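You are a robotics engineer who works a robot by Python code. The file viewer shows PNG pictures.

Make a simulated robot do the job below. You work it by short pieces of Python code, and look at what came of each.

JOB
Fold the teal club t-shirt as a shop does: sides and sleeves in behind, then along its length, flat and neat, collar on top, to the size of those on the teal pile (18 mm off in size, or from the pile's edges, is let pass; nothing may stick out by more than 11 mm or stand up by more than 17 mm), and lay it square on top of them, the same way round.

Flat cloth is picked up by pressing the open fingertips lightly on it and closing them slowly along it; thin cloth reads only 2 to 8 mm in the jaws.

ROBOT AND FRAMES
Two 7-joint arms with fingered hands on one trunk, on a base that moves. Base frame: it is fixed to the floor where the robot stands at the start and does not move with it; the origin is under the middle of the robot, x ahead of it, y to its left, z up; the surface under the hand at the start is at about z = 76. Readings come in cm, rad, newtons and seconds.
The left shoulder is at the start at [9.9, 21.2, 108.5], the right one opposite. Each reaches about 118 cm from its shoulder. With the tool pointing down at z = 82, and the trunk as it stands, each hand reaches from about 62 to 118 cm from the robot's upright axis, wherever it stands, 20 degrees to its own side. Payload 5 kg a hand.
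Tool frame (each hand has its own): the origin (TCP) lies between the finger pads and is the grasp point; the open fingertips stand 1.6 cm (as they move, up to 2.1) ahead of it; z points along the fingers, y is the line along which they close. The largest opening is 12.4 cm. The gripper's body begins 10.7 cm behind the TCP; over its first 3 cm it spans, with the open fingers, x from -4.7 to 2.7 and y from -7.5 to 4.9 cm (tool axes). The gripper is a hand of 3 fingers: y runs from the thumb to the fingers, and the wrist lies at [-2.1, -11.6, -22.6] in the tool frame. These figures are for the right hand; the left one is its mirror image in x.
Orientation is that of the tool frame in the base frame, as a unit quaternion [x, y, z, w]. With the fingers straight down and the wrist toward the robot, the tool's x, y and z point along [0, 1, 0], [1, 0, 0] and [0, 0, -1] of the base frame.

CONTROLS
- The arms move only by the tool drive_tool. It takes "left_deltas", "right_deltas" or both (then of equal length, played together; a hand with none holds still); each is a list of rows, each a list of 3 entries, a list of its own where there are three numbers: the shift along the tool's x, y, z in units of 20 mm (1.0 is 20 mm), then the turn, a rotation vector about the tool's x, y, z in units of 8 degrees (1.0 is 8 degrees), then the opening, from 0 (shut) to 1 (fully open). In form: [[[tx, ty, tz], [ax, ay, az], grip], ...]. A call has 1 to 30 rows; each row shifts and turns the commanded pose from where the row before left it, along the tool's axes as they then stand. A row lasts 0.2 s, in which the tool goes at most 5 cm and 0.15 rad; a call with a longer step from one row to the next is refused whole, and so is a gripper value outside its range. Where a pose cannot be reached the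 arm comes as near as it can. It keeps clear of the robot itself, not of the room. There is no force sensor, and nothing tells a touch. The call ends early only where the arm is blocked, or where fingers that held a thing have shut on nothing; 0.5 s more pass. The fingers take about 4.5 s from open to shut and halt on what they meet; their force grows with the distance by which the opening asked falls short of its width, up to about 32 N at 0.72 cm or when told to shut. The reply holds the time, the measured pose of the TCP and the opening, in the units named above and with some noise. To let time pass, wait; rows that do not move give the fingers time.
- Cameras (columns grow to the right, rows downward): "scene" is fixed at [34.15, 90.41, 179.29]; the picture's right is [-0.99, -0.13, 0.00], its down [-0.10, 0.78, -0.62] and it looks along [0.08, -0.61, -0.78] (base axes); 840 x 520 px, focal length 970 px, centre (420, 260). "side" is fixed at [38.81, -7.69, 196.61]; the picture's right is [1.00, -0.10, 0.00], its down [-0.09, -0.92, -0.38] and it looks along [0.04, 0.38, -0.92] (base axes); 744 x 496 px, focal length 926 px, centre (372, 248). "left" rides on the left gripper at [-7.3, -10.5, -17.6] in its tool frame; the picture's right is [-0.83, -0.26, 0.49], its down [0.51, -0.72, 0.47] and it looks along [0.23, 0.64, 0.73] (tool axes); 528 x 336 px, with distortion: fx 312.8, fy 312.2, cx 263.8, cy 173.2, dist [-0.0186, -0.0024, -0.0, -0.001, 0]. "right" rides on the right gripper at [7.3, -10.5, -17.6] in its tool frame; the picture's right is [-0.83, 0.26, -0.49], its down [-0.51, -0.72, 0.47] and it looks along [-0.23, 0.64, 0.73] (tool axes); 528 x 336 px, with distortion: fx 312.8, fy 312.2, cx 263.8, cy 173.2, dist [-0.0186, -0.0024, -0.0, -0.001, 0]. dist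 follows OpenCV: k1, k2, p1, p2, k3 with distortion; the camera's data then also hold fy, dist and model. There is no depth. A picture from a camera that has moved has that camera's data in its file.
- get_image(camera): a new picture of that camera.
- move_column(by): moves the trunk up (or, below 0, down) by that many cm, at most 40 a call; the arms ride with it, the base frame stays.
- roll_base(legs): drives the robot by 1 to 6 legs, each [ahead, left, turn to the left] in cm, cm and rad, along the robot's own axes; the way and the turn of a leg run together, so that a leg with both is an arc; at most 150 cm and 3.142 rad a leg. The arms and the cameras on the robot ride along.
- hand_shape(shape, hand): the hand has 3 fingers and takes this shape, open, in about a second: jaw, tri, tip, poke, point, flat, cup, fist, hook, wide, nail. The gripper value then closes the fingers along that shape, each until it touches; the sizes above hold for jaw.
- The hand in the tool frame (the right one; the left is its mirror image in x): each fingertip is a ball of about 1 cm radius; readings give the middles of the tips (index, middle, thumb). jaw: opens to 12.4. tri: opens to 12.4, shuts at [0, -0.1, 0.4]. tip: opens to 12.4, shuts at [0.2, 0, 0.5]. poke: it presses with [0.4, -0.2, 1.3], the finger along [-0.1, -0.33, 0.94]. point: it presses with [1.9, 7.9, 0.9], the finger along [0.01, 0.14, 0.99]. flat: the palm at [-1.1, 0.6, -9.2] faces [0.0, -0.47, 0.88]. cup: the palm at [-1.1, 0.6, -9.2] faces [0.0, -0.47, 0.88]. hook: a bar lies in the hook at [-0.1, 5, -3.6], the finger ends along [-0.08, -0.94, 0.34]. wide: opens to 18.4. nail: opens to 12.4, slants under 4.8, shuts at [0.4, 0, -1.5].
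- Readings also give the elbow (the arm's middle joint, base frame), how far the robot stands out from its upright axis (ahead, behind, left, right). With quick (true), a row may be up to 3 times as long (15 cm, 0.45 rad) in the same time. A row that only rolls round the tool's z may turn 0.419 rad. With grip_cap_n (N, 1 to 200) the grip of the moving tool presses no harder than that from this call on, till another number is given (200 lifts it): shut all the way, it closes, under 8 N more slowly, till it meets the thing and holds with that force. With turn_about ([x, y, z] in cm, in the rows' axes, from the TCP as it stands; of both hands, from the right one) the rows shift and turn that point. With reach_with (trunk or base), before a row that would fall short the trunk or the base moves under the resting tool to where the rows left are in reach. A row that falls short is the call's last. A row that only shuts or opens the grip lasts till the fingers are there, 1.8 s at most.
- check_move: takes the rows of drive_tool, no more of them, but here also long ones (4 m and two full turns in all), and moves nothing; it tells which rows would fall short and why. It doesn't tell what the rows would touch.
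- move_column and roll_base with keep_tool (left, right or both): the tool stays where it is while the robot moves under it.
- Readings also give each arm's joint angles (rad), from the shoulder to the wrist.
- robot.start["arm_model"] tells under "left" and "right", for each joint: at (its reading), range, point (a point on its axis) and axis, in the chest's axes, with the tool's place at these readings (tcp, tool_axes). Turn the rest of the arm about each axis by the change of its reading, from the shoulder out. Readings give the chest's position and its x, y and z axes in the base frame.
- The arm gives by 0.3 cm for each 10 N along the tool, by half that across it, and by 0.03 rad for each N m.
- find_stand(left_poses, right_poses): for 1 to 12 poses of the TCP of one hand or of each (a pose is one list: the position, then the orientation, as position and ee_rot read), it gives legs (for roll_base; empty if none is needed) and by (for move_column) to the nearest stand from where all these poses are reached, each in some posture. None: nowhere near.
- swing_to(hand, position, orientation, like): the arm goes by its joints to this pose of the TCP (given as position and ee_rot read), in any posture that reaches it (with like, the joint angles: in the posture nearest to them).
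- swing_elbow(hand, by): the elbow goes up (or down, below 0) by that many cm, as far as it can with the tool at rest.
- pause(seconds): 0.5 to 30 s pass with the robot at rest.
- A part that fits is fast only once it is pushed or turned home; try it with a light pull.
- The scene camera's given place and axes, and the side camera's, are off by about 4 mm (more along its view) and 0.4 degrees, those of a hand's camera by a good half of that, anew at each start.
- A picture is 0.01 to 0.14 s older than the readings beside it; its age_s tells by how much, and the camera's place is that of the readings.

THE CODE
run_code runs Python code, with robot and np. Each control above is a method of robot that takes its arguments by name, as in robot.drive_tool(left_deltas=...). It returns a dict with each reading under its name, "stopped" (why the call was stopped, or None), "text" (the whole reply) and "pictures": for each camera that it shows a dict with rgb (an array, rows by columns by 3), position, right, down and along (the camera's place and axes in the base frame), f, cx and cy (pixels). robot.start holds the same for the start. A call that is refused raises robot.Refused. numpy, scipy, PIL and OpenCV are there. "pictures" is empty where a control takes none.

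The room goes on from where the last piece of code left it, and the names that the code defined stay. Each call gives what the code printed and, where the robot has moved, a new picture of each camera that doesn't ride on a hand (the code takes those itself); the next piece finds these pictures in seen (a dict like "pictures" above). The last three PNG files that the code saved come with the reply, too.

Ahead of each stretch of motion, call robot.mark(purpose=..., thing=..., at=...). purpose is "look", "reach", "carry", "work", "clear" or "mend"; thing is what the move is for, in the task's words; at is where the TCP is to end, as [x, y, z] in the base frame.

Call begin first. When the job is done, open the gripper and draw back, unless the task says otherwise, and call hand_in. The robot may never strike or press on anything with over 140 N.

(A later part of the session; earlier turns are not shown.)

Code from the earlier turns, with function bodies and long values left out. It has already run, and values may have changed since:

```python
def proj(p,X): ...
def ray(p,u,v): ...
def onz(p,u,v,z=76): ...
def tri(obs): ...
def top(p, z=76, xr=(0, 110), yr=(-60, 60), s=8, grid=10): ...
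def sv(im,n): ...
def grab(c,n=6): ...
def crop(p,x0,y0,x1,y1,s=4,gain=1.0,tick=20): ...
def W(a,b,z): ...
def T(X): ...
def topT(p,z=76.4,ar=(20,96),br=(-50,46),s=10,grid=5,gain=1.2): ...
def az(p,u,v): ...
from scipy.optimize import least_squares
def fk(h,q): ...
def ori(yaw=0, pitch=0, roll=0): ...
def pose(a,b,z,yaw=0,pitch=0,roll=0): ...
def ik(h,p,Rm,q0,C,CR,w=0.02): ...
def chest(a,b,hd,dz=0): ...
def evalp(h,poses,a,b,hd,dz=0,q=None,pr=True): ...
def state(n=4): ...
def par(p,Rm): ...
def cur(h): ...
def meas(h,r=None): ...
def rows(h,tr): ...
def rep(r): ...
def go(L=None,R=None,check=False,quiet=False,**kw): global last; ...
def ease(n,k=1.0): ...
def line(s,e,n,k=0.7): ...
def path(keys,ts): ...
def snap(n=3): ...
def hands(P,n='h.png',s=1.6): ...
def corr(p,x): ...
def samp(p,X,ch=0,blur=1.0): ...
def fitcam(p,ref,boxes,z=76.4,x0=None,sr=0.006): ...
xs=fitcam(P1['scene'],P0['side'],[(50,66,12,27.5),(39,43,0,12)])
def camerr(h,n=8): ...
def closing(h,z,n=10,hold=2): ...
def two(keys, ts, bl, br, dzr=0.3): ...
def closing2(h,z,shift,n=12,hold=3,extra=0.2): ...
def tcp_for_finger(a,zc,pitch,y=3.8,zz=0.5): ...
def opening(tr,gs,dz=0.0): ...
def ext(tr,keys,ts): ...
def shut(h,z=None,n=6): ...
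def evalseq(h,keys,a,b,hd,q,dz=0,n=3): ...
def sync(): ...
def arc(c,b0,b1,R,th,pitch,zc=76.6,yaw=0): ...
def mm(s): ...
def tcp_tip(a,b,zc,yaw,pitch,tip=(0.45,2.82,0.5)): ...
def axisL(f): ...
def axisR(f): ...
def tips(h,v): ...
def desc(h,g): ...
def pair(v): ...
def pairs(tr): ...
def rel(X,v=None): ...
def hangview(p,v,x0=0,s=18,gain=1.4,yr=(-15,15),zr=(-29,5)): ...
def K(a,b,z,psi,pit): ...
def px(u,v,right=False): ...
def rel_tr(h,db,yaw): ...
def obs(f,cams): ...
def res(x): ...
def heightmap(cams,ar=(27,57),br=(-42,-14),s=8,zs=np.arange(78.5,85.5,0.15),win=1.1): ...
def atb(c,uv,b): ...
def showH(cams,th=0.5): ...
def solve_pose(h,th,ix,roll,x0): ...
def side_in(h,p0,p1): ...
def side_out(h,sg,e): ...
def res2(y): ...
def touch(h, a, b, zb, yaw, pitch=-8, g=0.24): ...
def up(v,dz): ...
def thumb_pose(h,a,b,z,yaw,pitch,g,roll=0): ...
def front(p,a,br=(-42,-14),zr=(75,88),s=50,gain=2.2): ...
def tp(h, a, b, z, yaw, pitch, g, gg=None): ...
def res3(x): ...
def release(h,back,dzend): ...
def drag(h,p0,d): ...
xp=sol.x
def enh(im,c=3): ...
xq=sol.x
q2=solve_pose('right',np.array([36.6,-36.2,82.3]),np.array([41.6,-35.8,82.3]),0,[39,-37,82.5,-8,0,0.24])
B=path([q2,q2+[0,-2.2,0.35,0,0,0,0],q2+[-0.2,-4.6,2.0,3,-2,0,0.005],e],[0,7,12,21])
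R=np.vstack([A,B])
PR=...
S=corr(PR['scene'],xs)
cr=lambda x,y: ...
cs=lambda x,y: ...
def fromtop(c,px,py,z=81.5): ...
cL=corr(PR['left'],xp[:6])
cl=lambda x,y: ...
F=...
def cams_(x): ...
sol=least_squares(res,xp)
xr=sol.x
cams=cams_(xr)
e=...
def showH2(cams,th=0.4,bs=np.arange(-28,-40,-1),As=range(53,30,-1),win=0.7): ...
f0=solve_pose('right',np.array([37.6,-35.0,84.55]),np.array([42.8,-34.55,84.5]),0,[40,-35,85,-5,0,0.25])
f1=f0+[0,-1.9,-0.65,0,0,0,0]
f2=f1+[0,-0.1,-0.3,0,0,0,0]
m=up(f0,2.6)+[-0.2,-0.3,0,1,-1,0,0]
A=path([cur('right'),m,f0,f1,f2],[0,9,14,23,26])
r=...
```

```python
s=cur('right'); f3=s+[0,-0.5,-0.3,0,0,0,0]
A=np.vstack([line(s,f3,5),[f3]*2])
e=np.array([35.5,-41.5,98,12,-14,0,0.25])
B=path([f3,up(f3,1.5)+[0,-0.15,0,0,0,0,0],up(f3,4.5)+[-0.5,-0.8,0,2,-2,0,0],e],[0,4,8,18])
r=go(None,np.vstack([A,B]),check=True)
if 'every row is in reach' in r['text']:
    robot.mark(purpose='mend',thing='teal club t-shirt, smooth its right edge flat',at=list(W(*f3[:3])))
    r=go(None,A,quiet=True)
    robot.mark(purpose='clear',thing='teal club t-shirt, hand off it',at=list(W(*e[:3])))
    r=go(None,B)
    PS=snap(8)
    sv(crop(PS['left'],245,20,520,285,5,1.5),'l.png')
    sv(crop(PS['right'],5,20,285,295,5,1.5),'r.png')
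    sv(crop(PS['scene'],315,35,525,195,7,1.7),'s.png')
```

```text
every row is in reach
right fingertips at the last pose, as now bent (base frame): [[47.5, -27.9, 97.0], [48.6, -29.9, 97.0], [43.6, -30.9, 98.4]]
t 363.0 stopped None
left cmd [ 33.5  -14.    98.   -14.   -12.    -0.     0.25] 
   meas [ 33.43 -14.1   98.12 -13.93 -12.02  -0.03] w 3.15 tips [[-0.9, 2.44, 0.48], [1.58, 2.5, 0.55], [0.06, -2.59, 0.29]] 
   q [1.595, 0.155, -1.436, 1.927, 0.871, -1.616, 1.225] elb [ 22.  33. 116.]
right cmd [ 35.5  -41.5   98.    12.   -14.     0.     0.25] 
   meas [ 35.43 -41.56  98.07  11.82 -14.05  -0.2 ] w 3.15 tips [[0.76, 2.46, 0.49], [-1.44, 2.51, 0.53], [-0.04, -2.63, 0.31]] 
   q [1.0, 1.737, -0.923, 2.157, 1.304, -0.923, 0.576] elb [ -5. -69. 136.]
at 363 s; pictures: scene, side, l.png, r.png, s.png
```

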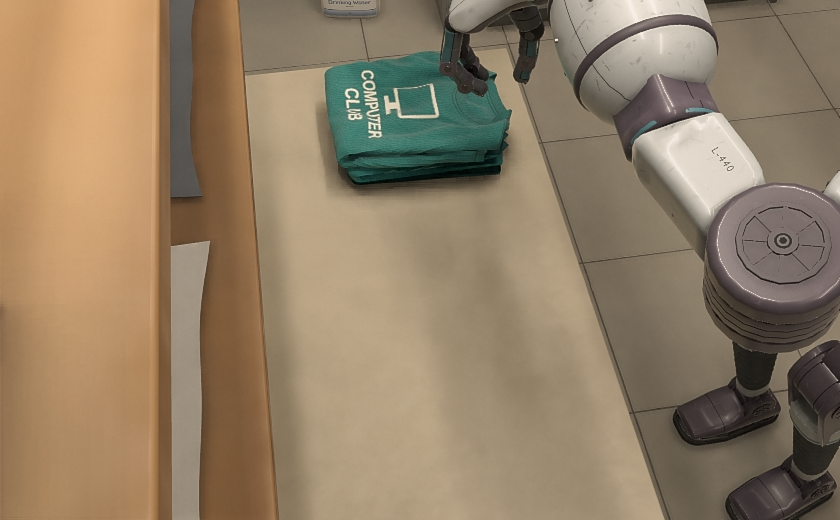

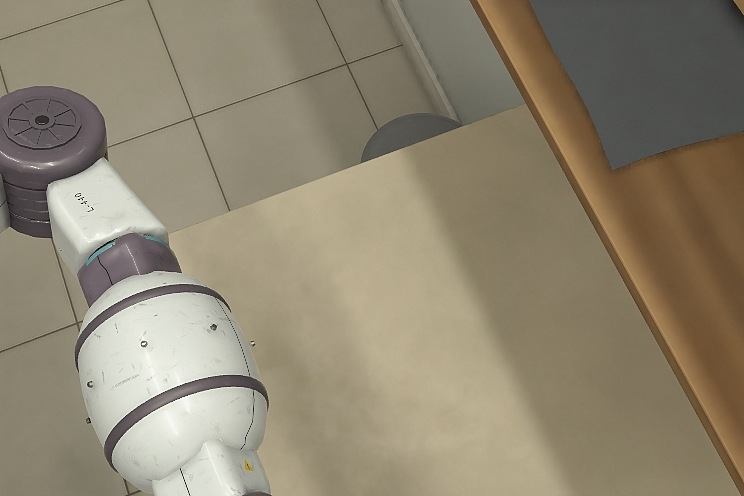

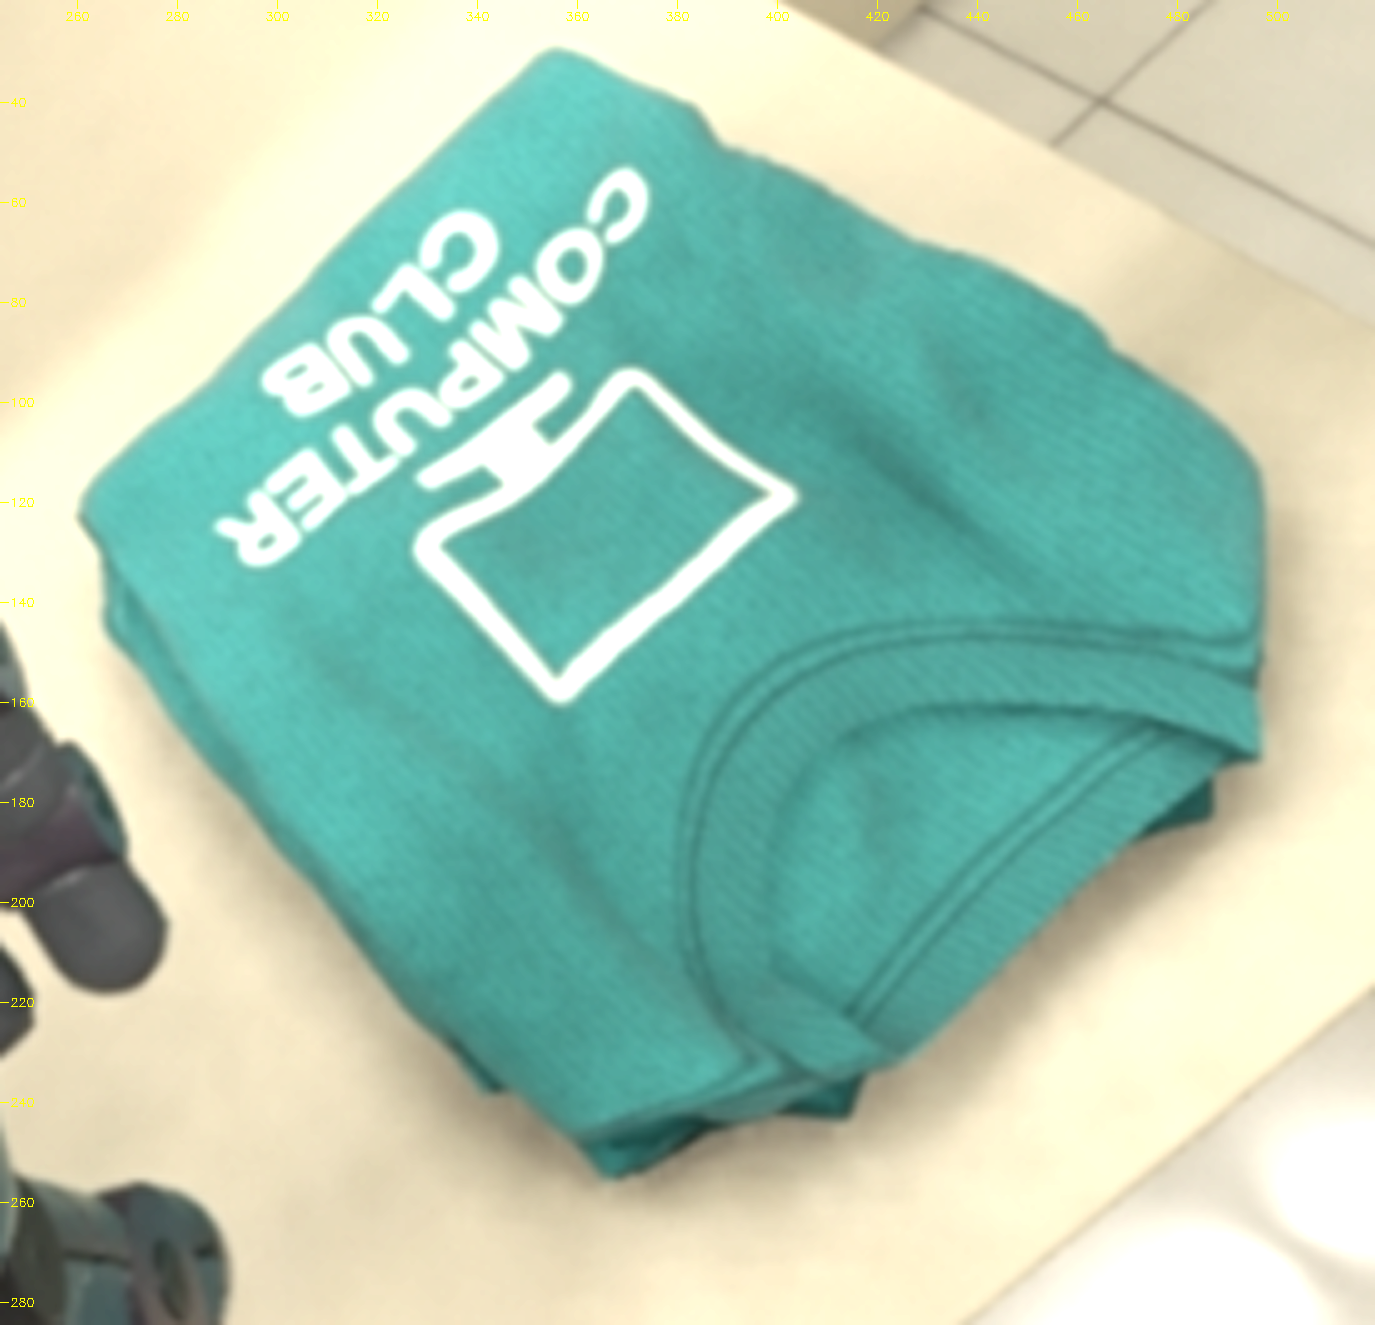

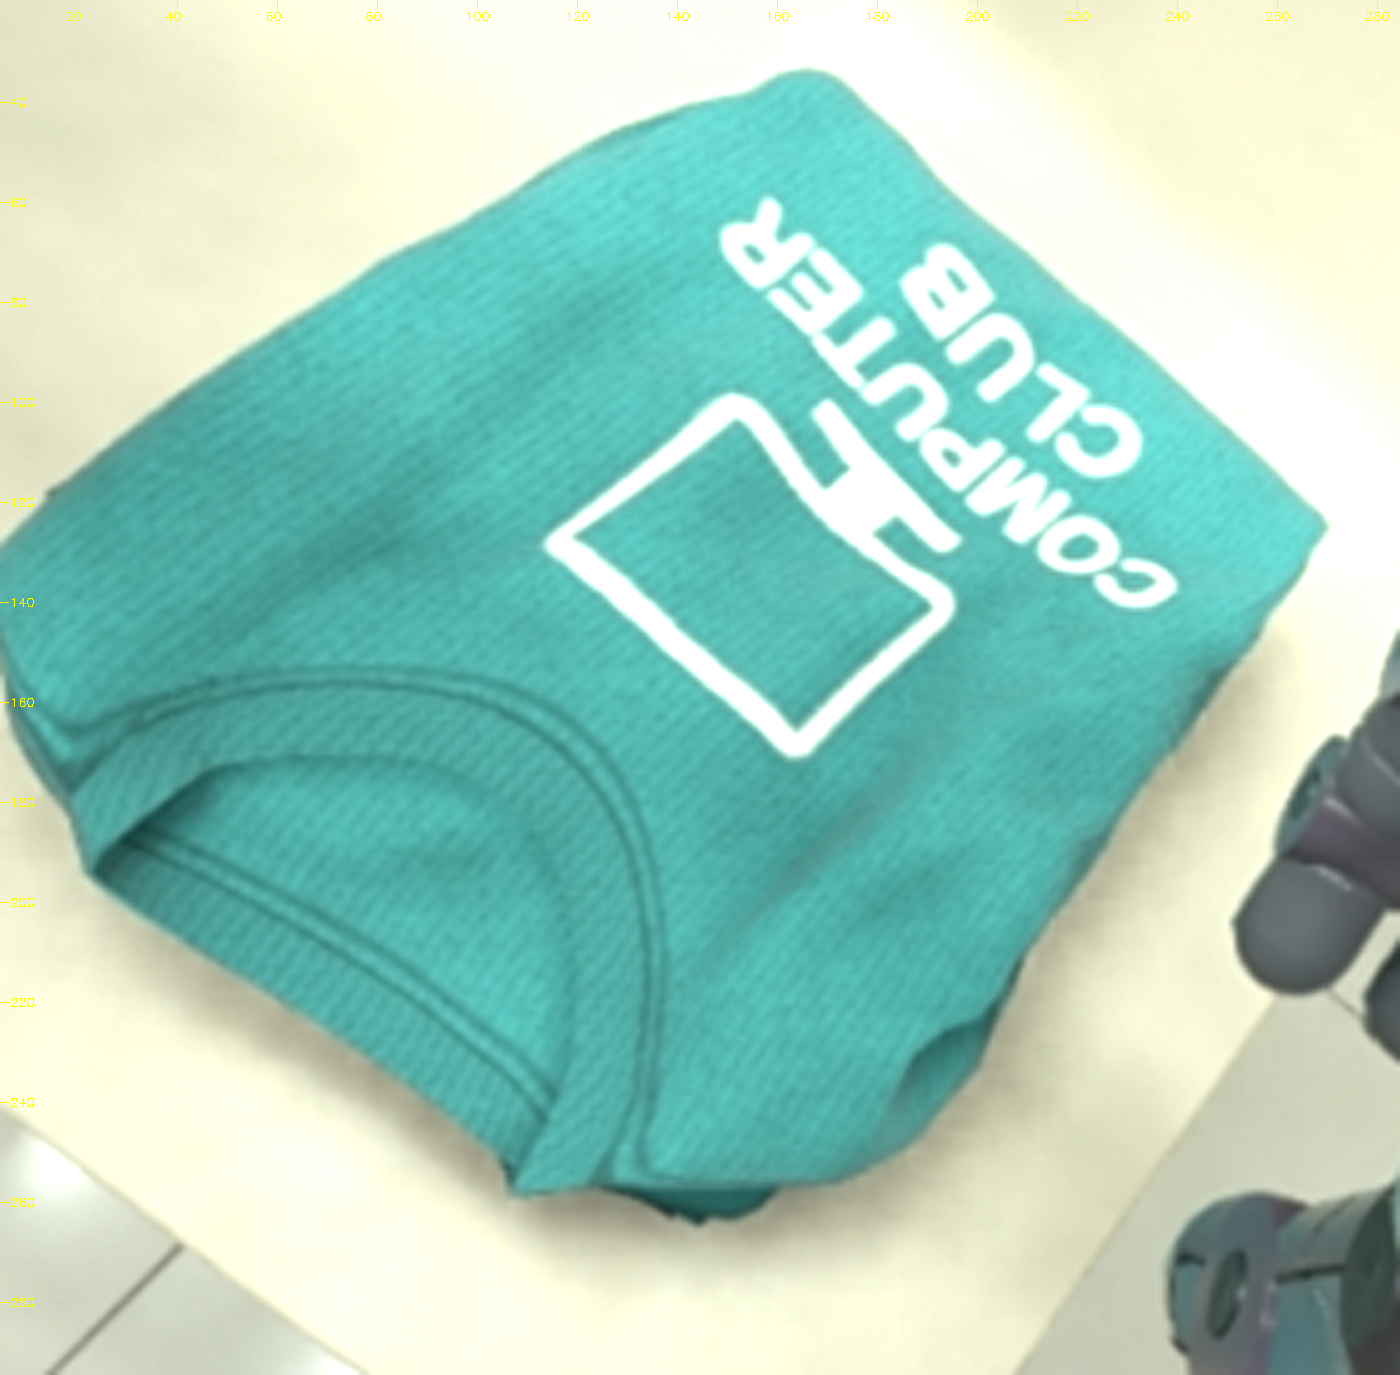

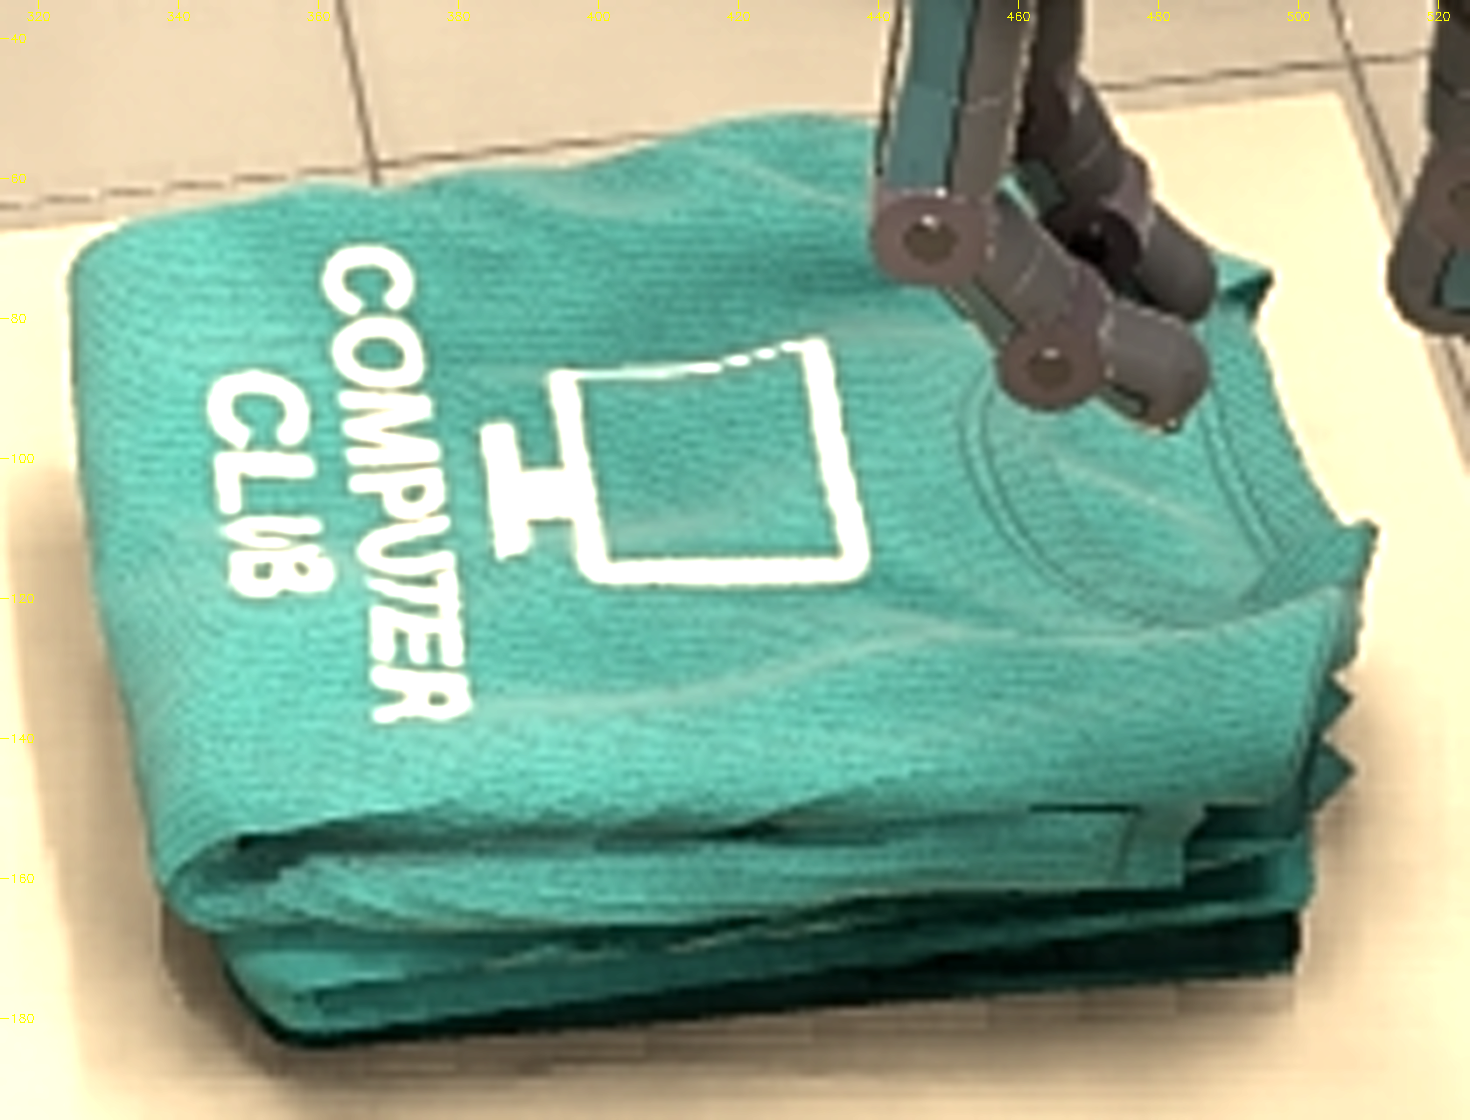

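```python
S=corr(PS['scene'],xs)
cl=lambda x,y:(245+x/5-.5,20+y/5-.5); cr=lambda x,y:(5+x/5-.5,20+y/5-.5); cs=lambda x,y:(315+x/7-.5,35+y/7-.5)
F={'monNL':((560,692),(556,543),(856,569)),'monNR':((787,496),(795,747),(814,347)),'monFL':((426,548),(733,405),(599,570)),'monFR':((632,378),(945,603),(563,379)),'colR':((1260,758),(516,1194),(1273,273)),'colL':((888,1060),(93,875),(1378,525)),
'stL':((424,480),(822,409),(510,546)),'stR':((564,380),(952,542),(496,431))}
X2={'hemL':((487,1092),(48,493),(1200,812)),'neckR':((1245,637),(648,1172),None),'farR':((552,47),(1328,525),(76,262)),'farL':((80,510),(800,70),(165,880)),'notch':((1110,345),(925,1045),None)}
def cams_(x): return corr(PS['left'],x[:6]),corr(PS['right'],x[6:]),S
sol=least_squares(res,xp); xS=sol.x; print(xS.round(4)); cams=cams_(xS); camsS=cams
for n,f in {**F,**X2}.items():
    X,e=tri(obs(f,cams)); print(n,T(X).round(2),np.abs(e).max())
showH(cams,0.45)
showH2(cams[:2],0.5,np.arange(-30,-41,-1))
for uv,bs in(((360,60.5),(-36,-37,-38)),((385,58),(-36,-37,-38)),((400,57),(-36,-37,-38)),((418,51.5),(-36,-37,-38)),((428,50.5),(-36,-37,-38)),((438,51),(-36,-37,-38))): print(uv,[atb(S,uv,b) for b in bs])
sv(np.hstack([topT(c,81.7,(24,58),(-43,-14),24,5,1.4) for c in cams[:2]]),'t.png')
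```

```text
[-0.0769 -0.302   0.2651 -0.0012 -0.0026  0.0145 -0.0082  0.176  -0.0675  0.0029  0.0054 -0.0182]
monNL [ 39.61 -24.83  81.89] 0.3
monNR [ 39.43 -31.69  81.97] 0.6
monFL [ 44.88 -25.17  82.27] 0.4
monFR [ 44.78 -31.83  81.65] 0.2
colR [ 28.79 -33.79  80.67] 0.2
colL [ 28.74 -23.99  82.25] 0.7
stL [ 46.56 -26.49  81.95] 0.4
stR [ 46.35 -30.87  81.25] 0.4
hemL [ 33.78 -17.3   81.29] 0.6
neckR [ 30.66 -35.51  80.96] 0.3
farR [ 54.67 -37.95  81.12] 0.8
farL [ 54.59 -19.23  80.77] 1.3
notch [ 36.22 -38.11  83.14] 3.7
       -18   -20   -22   -24   -26   -28   -30   -32   -34   -36   -38   -40
  55     .  80.8  80.5  79.9  79.9  80.3  80.6  80.8  80.9  81.1  81.2     .
  54     .  80.8     .     .  82.3  81.4  81.2  81.7  81.1  81.1  81.4     .
  53     .  80.9     .  82.4  82.3  81.4  81.4  81.8  81.7  81.2  81.5     .
  52  79.7     .     .  82.3  82.3  81.4  81.4  81.8  81.8  81.8  81.7     .
  51  79.9     .  82.0  82.0  82.1  81.2  81.2  81.7  81.8  82.1  81.8  81.8
  50  79.9     .  82.0  81.8  81.7  81.2  81.2  81.7  81.8  82.3  81.8     .
  49     .  81.8  81.8  81.8  81.5  81.2  81.2  81.4  81.8  82.3     .     .
  48     .  81.8  81.8  81.8  81.5  81.4  81.2  81.4  81.8  82.4     .     .
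  47  79.6  81.8  81.8  81.7  81.5  81.4  81.2  81.4  81.7  82.4     .     .
  46  79.6     .  81.8  82.1  82.0  81.4  81.4  81.5  81.7  82.4     .     .
  45  79.6     .  82.3  82.3  82.1  81.4  81.4  81.5  81.5     .  81.7     .
  44     .     .  82.3  82.1  82.1  81.5  81.5  81.5  81.5     .  81.7  81.5
  43     .     .  82.1  82.1  82.1  81.5  81.5  81.5  81.5     .  81.7  81.7
  42  81.5     .  82.0  82.0  82.1  82.0  81.7  81.5  81.5     .  81.7  81.7
  41  81.5     .  82.0  82.0  82.1  82.1  82.0  81.7  81.7     .  81.8  82.0
  40  81.5     .  82.0  82.0  82.1  82.1  82.1  81.8  81.8     .  82.1  82.1
  39  81.5     .  82.0  82.0  82.1  82.1  82.1  82.0  82.0     .     .  82.0
  38  81.5     .     .  82.0  82.1  82.1  82.1  82.0  82.0     .     .     .
  37     .     .     .  82.0  82.1  82.0  82.1  82.0     .     .     .     .
  36     .     .     .  81.2  81.5     .     .     .     .     .     .     .
  35     .     .  81.2  81.1  81.1     .     .     .     .     .     .     .
  34     .     .     .  81.2  81.1     .     .     .     .     .     .     .
  33     .     .     .     .  80.9     .     .     .     .     .     .     .
  32     .     .     .     .  80.9  79.4     .     .     .     .     .     .
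  31     .     .     .     .  80.8  79.6     .     .     .     .     .     .
  30     .     .     .     .  79.9  78.7  78.5     .     .     .     .     .
  29     .     .     .  78.5  79.6  78.5  78.5  78.5     .     .     .     .
       -30   -31   -32   -33   -34   -35   -36   -37   -38   -39   -40
  53  81.4  81.5  81.8  81.8  81.8  81.7  81.5  81.5  81.5  81.5  83.0
  52  81.2  81.5  81.8  81.8  81.8  81.8  81.8  81.5  81.5  81.5  83.2
  51  81.2  81.4  81.7  81.8  81.8  82.0  82.0  81.7  81.7  81.7  82.7
  50  81.1  81.2  81.5  81.7  81.7  82.1  82.3  82.0  81.7  81.7  82.4
  49  81.1  81.2  81.4  81.5  81.7  82.1  82.3  82.1  80.9  80.9  82.7
  48  81.1  81.1  81.2  81.5  81.7  82.3  82.4  80.9  80.6  80.8  82.9
  47  81.2  81.2  81.2  81.4  81.8  82.1  82.4  80.8  80.8  80.9  82.9
  46  81.2  81.4  81.5  81.7  82.0  82.4  82.3  81.1  81.1  81.1  82.9
  45  81.4  81.5  81.7  81.7  81.7  82.9     .  81.4  81.4  81.4  81.1
  44  81.5  81.7  81.7  81.7  81.7  83.0  82.7  81.5  81.4  81.4  81.1
  43  81.7  81.7  81.7  81.7  81.7  83.2  83.2  81.4  81.1  81.1  81.1
  42  81.7  81.7  81.7  81.7  81.7  83.2  84.2  81.1  81.1  81.1  81.1
  41  81.8  81.8  81.8  81.7  82.0  83.0  82.3  81.5  81.4  81.5  81.4
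  40  82.1  82.0  81.8  81.8  82.4  83.0  82.7     .  81.8  81.8  81.8
  39  82.1  82.0  82.0  82.0  82.6  83.0  82.9     .  81.7  81.5  81.5
  38  82.1  82.1  82.0  82.3  82.6  82.9  82.7     .  80.2  80.3  80.5
  37  81.8  81.8  81.8  82.3  82.4  82.6     .     .  80.3  80.2  79.9
  36  81.7  81.5  81.5  82.1  82.3  82.3     .     .  80.5  80.0  79.9
  35  81.2  81.2  81.2  81.4  82.0  82.1     .     .  79.7  79.6  79.4
  34  80.6  80.6  81.1  81.1  81.2  81.7  80.0  78.5  79.3  79.4  79.4
  33  80.3  80.5  80.6  80.9  81.1  81.1     .  78.5  78.5  78.8  79.0
  32  80.0  80.3  80.5  80.6  80.9     .     .  78.5  78.5     .  79.1
  31  80.0  80.2  80.6  80.8  80.8     .  78.5     .     .     .  78.7
(360, 60.5) [array([ 49.4, -36. ,  84.1]), array([ 49.3, -37. ,  83.3]), array([ 49.2, -38. ,  82.4])]
(385, 58) [array([ 45.6, -36. ,  84.1]), array([ 45.5, -37. ,  83.3]), array([ 45.4, -38. ,  82.4])]
(400, 57) [array([ 43.3, -36. ,  84. ]), array([ 43.2, -37. ,  83.2]), array([ 43.1, -38. ,  82.3])]
(418, 51.5) [array([ 40.6, -36. ,  84.7]), array([ 40.4, -37. ,  83.9]), array([ 40.3, -38. ,  83. ])]
(428, 50.5) [array([ 39.1, -36. ,  84.7]), array([ 38.9, -37. ,  83.9]), array([ 38.7, -38. ,  83. ])]
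(438, 51) [array([ 37.5, -36. ,  84.4]), array([ 37.4, -37. ,  83.6]), array([ 37.2, -38. ,  82.7])]
at 363 s; pictures: t.png
```

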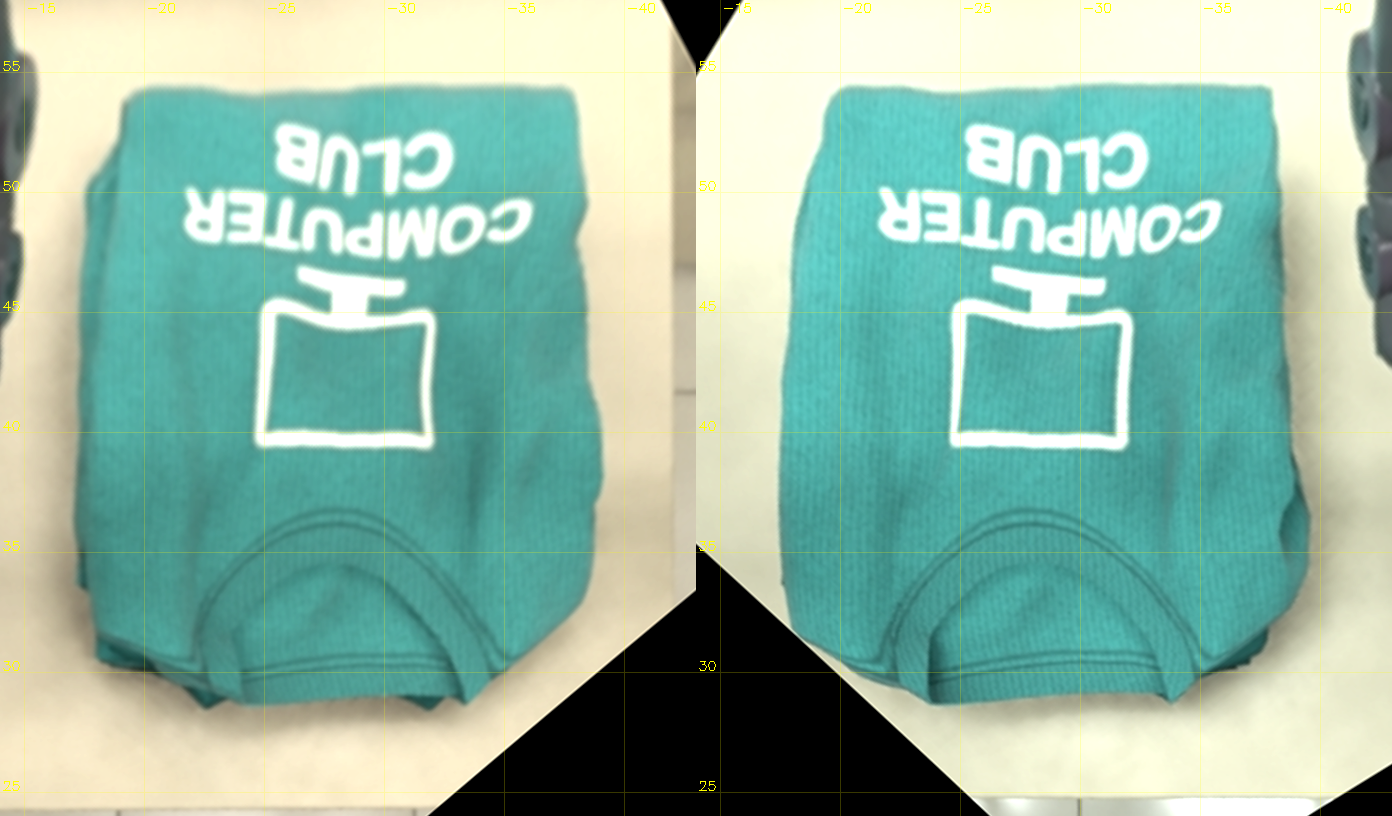

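```python
n1=solve_pose('right',np.array([29.45,-38.9,82.0]),np.array([34.5,-39.0,81.9]),0,[32,-39,82.4,-11,0,0.24]); n1[6]=0.25
n0=n1+[0,-2.1,0,0,0,0,0]
print(n0.round(2),n1.round(2)); print(np.round(tips('right',n1),1))
m=up(n0,4)+[0.2,-0.4,0,3,-2,0,0]
A=path([cur('right'),m,n0,n1],[0,10,16,24])
e=np.array([35.5,-41.5,98,12,-14,0,0.25])
B=path([n1,n1+[0,-1.4,0.15,0,0,0,0],n1+[0.3,-2.6,3.2,3,-2,0,0],e],[0,5,9,19])
r=go(None,A,check=True)
if 'every row is in reach' in r['text']:
    robot.mark(purpose='mend',thing='teal club t-shirt, nudge its right shoulder edge in',at=list(W(*n1[:3])))
    r=go(None,A)
    PT0=snap(5)
    sv(np.hstack([crop(PT0['left'],245,0,528,285,3,1.5),crop(PT0['right'],60,51,360,336,3,1.5)]),'h.png')
    sv(crop(PT0['scene'],315,20,525,195,6,1.7),'s.png')
    sv(np.hstack([topT(corr(PT0[c],x),81.5,(24,58),(-45,-14),24,5,1.4) for c,x in(('left',xS[:6]),('right',xq[6:]))]),'t.png')
```

```text
[ 31.93 -41.47  82.45 -10.82  -1.15   0.     0.25] [ 31.93 -39.37  82.45 -10.82  -1.15   0.     0.25]
[[ 34.6 -39.   81.9]
 [ 34.1 -41.4  81.9]
 [ 29.4 -38.9  82. ]]
every row is in reach
right fingertips at the last pose, as now bent (base frame): [[44.4, -27.6, 82.0], [44.6, -29.9, 82.0], [39.3, -28.9, 82.3]]
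t 368.2 stopped None
left cmd [ 33.5  -14.    98.   -14.   -12.    -0.     0.25] 
   meas [ 33.43 -14.09  98.13 -13.93 -12.02  -0.03] w 3.15 tips [[-0.9, 2.44, 0.48], [1.58, 2.5, 0.55], [0.06, -2.59, 0.29]] 
   q [1.599, 0.155, -1.436, 1.929, 0.871, -1.618, 1.227] elb [ 22.  33. 115.]
right cmd [ 31.93 -39.37  82.45 -10.82  -1.15  -0.     0.25] 
   meas [ 31.96 -39.57  82.5  -11.11  -1.16  -0.43] w 3.16 tips [[0.76, 2.46, 0.49], [-1.44, 2.51, 0.53], [-0.04, -2.63, 0.31]] 
   q [0.932, 1.621, -1.288, 2.262, 0.335, -0.911, 1.635] elb [ -2. -68. 130.]
at 369 s; pictures: scene, side, h.png, s.png, t.png
```

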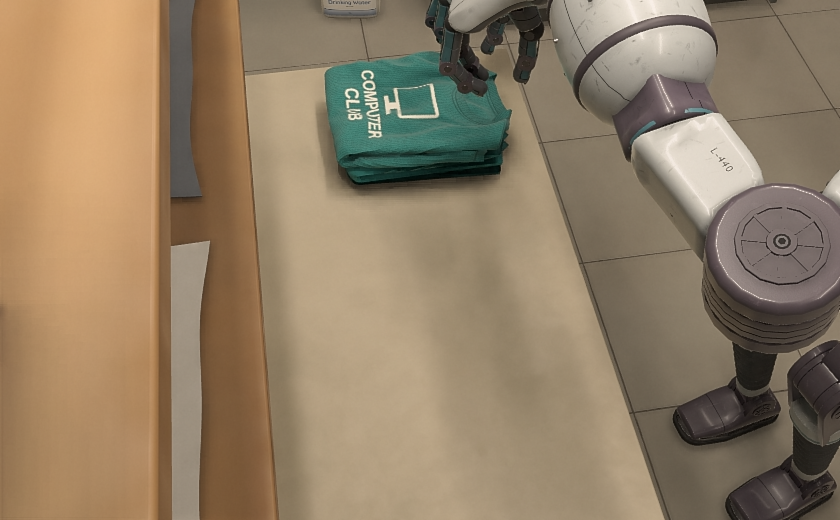

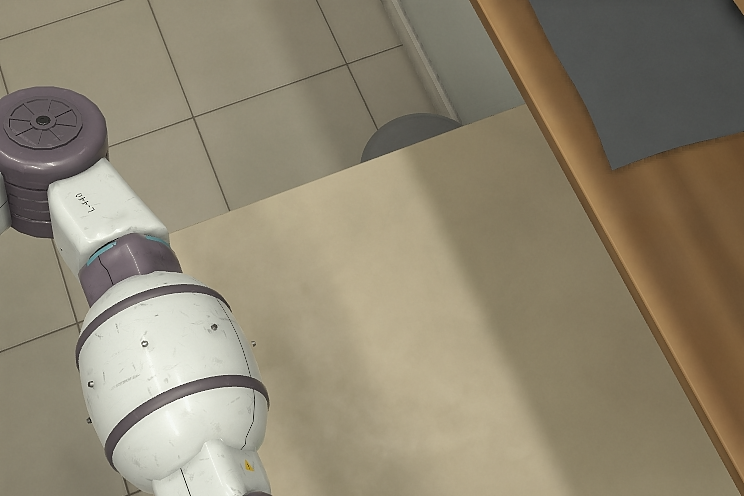

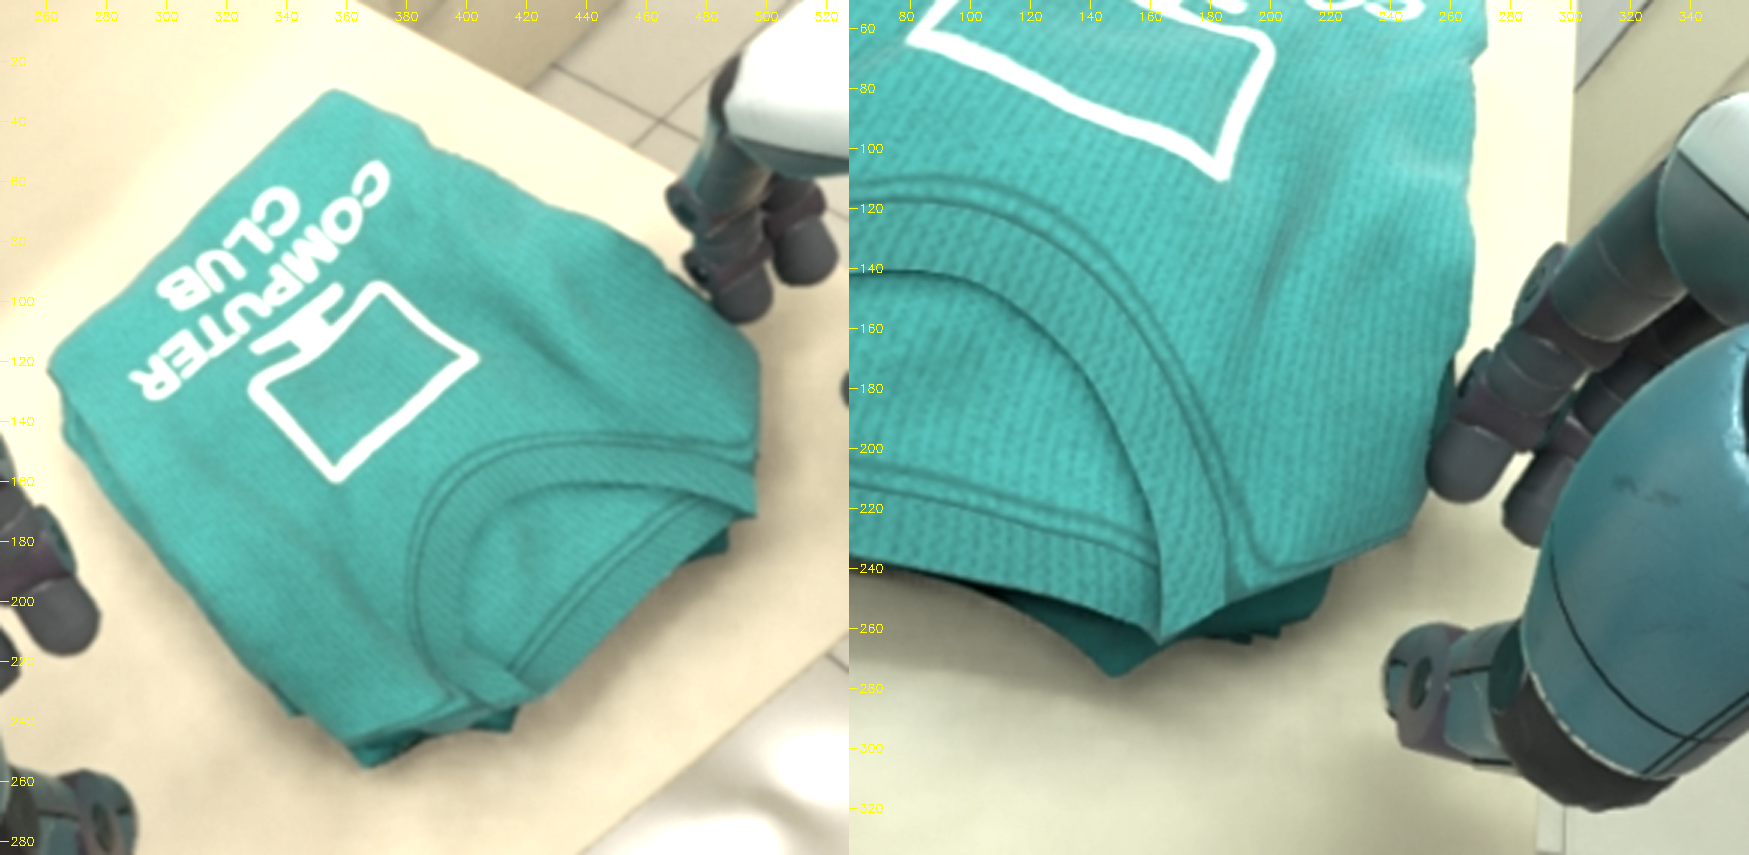

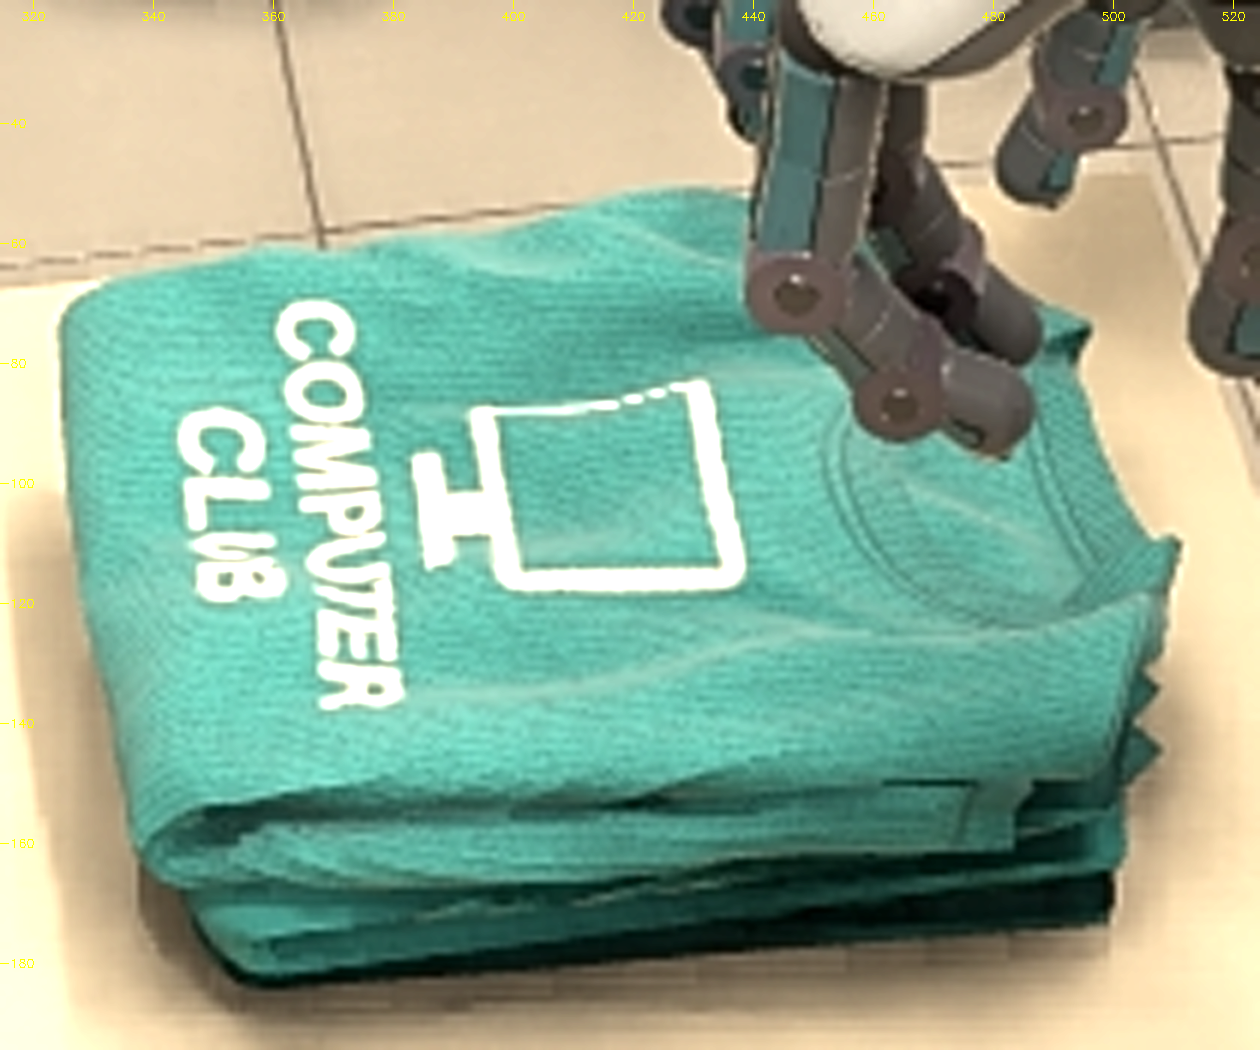

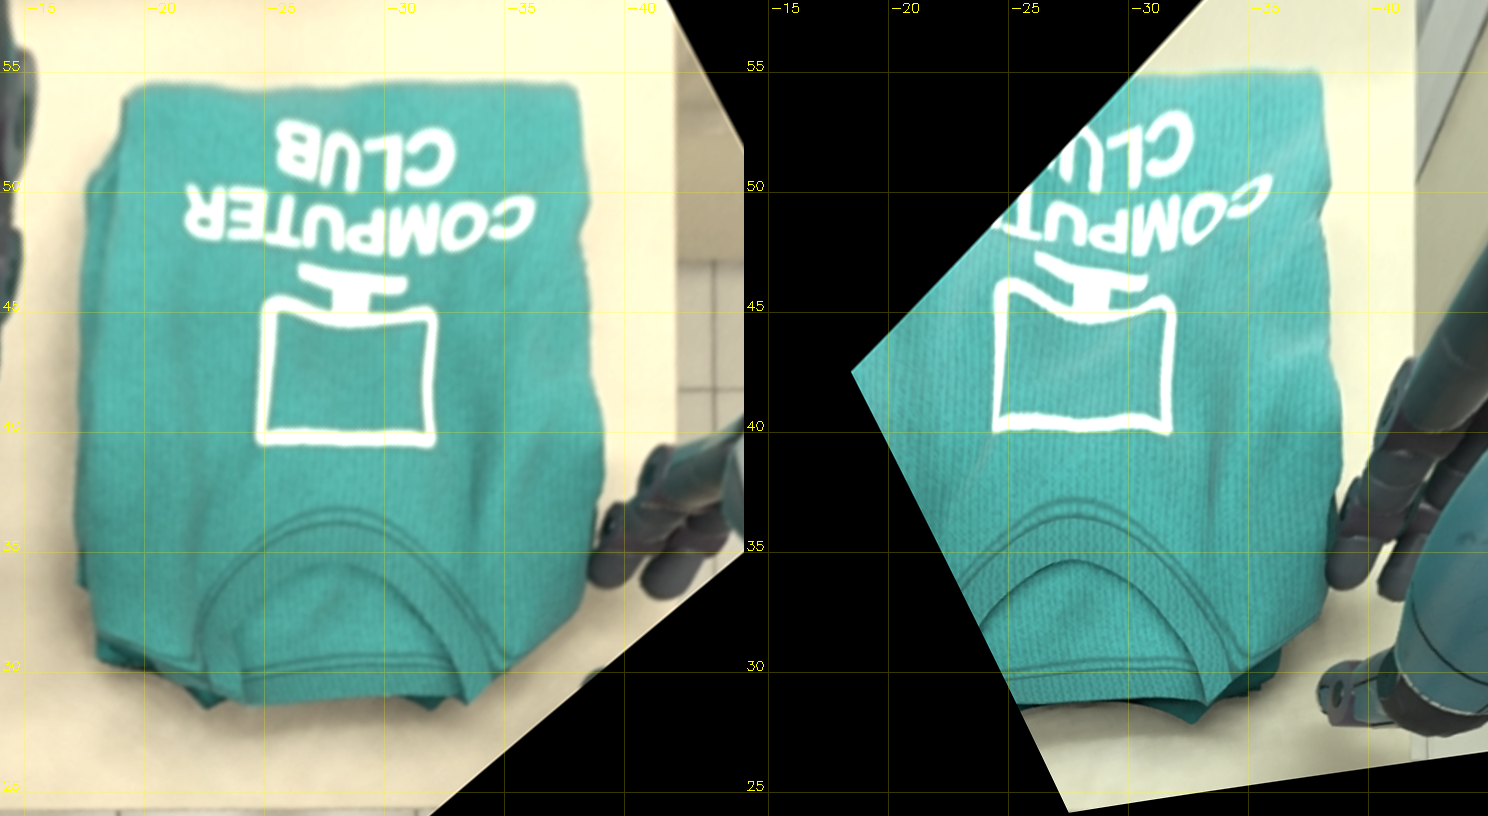

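```python
a_=crop(PS['left'],430,50,528,160,7,1.4); b_=crop(PT0['left'],430,50,528,160,7,1.4)
sv(np.hstack([enh(a_),enh(b_)]),'l.png')
sv(enh(crop(PT0['right'],200,120,320,260,8,1.4)),'r.png')
cL=corr(PT0['left'],xS[:6]); S=corr(PT0['scene'],xs)
X,e_=tri([(cL,493.3,97.5),(PT0['right'],264,206)]); print('index',T(X).round(2),e_)
for n,X in(('thumb',(29.45,-39.2,81.4)),): print(proj(S,W(*X)))
print([atb(S,(487,47.0),b) for b in(-39,-39.3)])
```

```text
index [ 34.12 -38.94  82.79] [array([ 0.1, -0.1]), array([-0.2, -0. ])]
[485.34659649  47.41169927]
[array([ 29.3, -39. ,  81.6]), array([ 29.2, -39.3,  81.4])]
at 369 s; pictures: l.png, r.png
```

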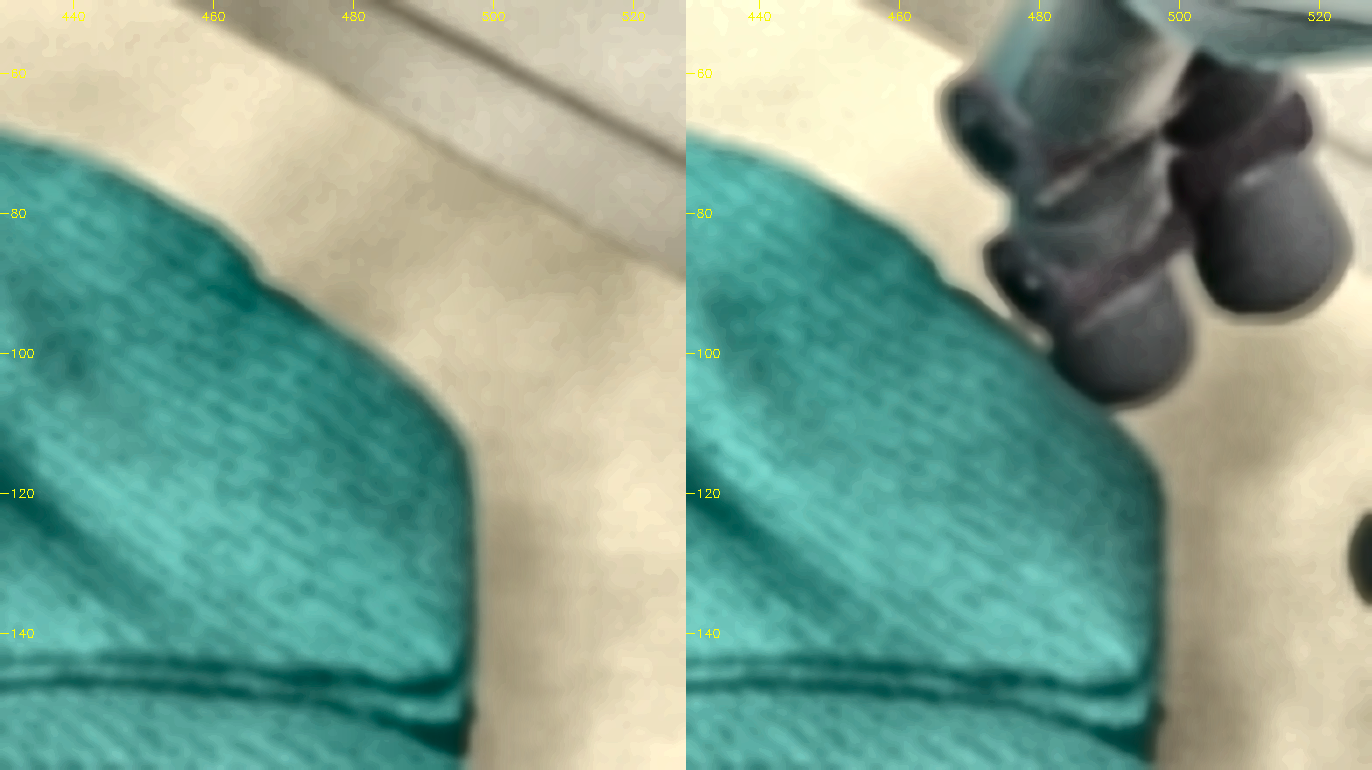

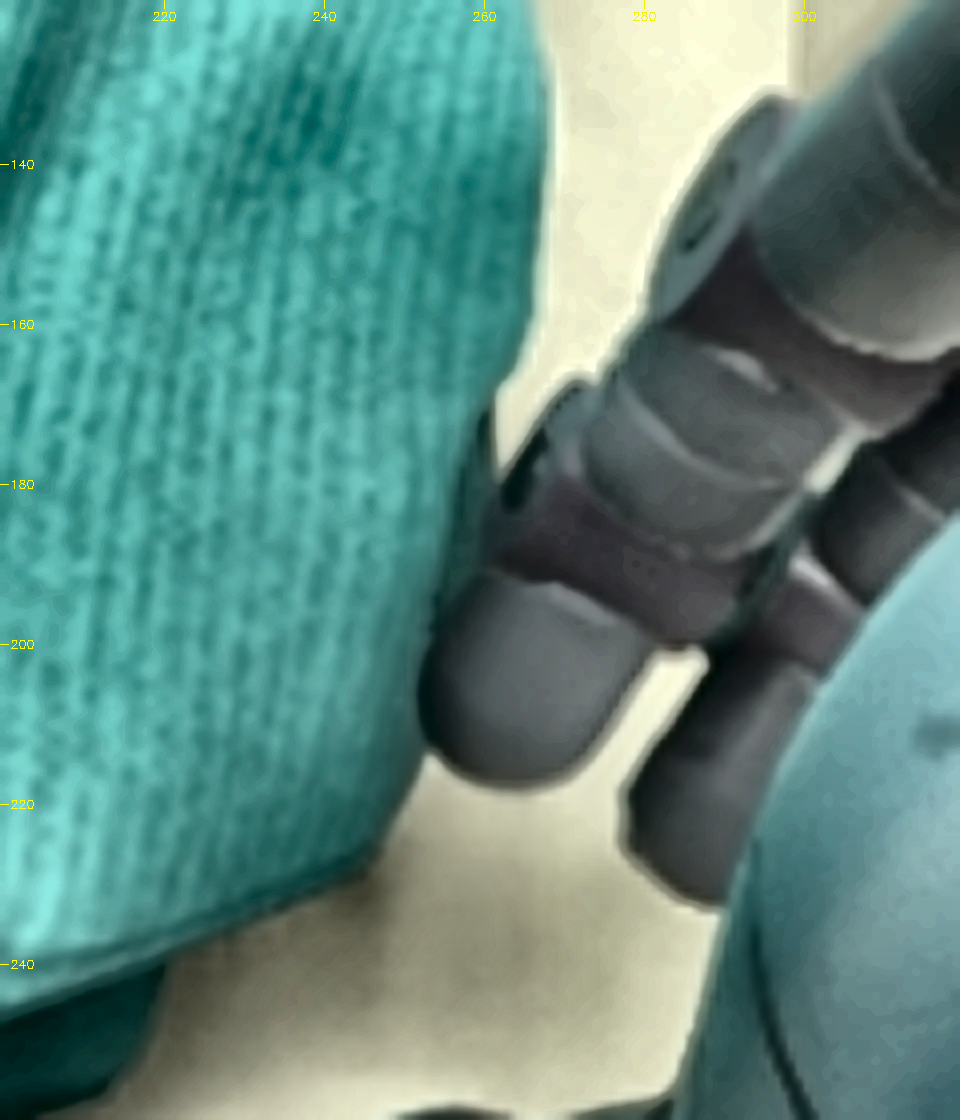

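```python
s=cur('right'); n2=s+[1.6,0.65,-0.3,0,0,0,0]
A=path([s,s+[0.5,-0.6,-0.05,0,0,0,0],s+[1.5,-0.55,-0.3,0,0,0,0],n2],[0,3,6,12])
e=np.array([35.5,-41.5,98,12,-14,0,0.25])
B=path([n2,n2+[0,-1.6,0.15,0,0,0,0],n2+[0.2,-2.9,3.2,3,-2,0,0],e],[0,5,9,18])
r=go(None,np.vstack([A,B]),check=True)
if 'every row is in reach' in r['text']:
    robot.mark(purpose='mend',thing='teal club t-shirt, nudge its right shoulder edge in',at=list(W(*n2[:3])))
    r=go(None,A,quiet=True)
    PT1=snap(3)
    robot.mark(purpose='clear',thing='teal club t-shirt, hand off it',at=list(W(*e[:3])))
    r=go(None,B)
    PT=snap(8)
    sv(np.hstack([crop(PT1['left'],330,0,528,200,4,1.5),crop(PT1['right'],150,80,350,280,4,1.5)]),'h.png')
    sv(np.vstack([crop(PS['scene'],315,35,525,195,4,1.7),crop(PT['scene'],315,35,525,195,4,1.7)]),'s.png')
    sv(np.hstack([topT(corr(PT[c],x),81.5,(24,58),(-43,-14),24,5,1.4) for c,x in(('left',xS[:6]),('right',xS[6:]))]),'t.png')
```

```text
every row is in reach
right fingertips at the last pose, as now bent (base frame): [[47.6, -27.8, 97.0], [48.7, -29.8, 97.0], [43.6, -30.9, 98.5]]
t 375.5 stopped None
left cmd [ 33.5  -14.    98.   -14.   -12.    -0.     0.25] 
   meas [ 33.43 -14.1   98.12 -13.93 -12.02  -0.03] w 3.15 tips [[-0.9, 2.44, 0.48], [1.58, 2.5, 0.55], [0.06, -2.59, 0.29]] 
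   q [1.595, 0.155, -1.436, 1.927, 0.871, -1.616, 1.225] elb [ 22.  33. 116.]
right cmd [ 35.5  -41.5   98.    12.   -14.    -0.     0.25] 
   meas [ 35.43 -41.63  98.07  11.96 -13.93  -0.38] w 3.16 tips [[0.76, 2.46, 0.49], [-1.44, 2.51, 0.53], [-0.04, -2.63, 0.31]] 
   q [1.061, 1.731, -0.977, 2.159, 1.297, -0.932, 0.572] elb [ -5. -69. 135.]
at 376 s; pictures: scene, side, h.png, s.png, t.png
```

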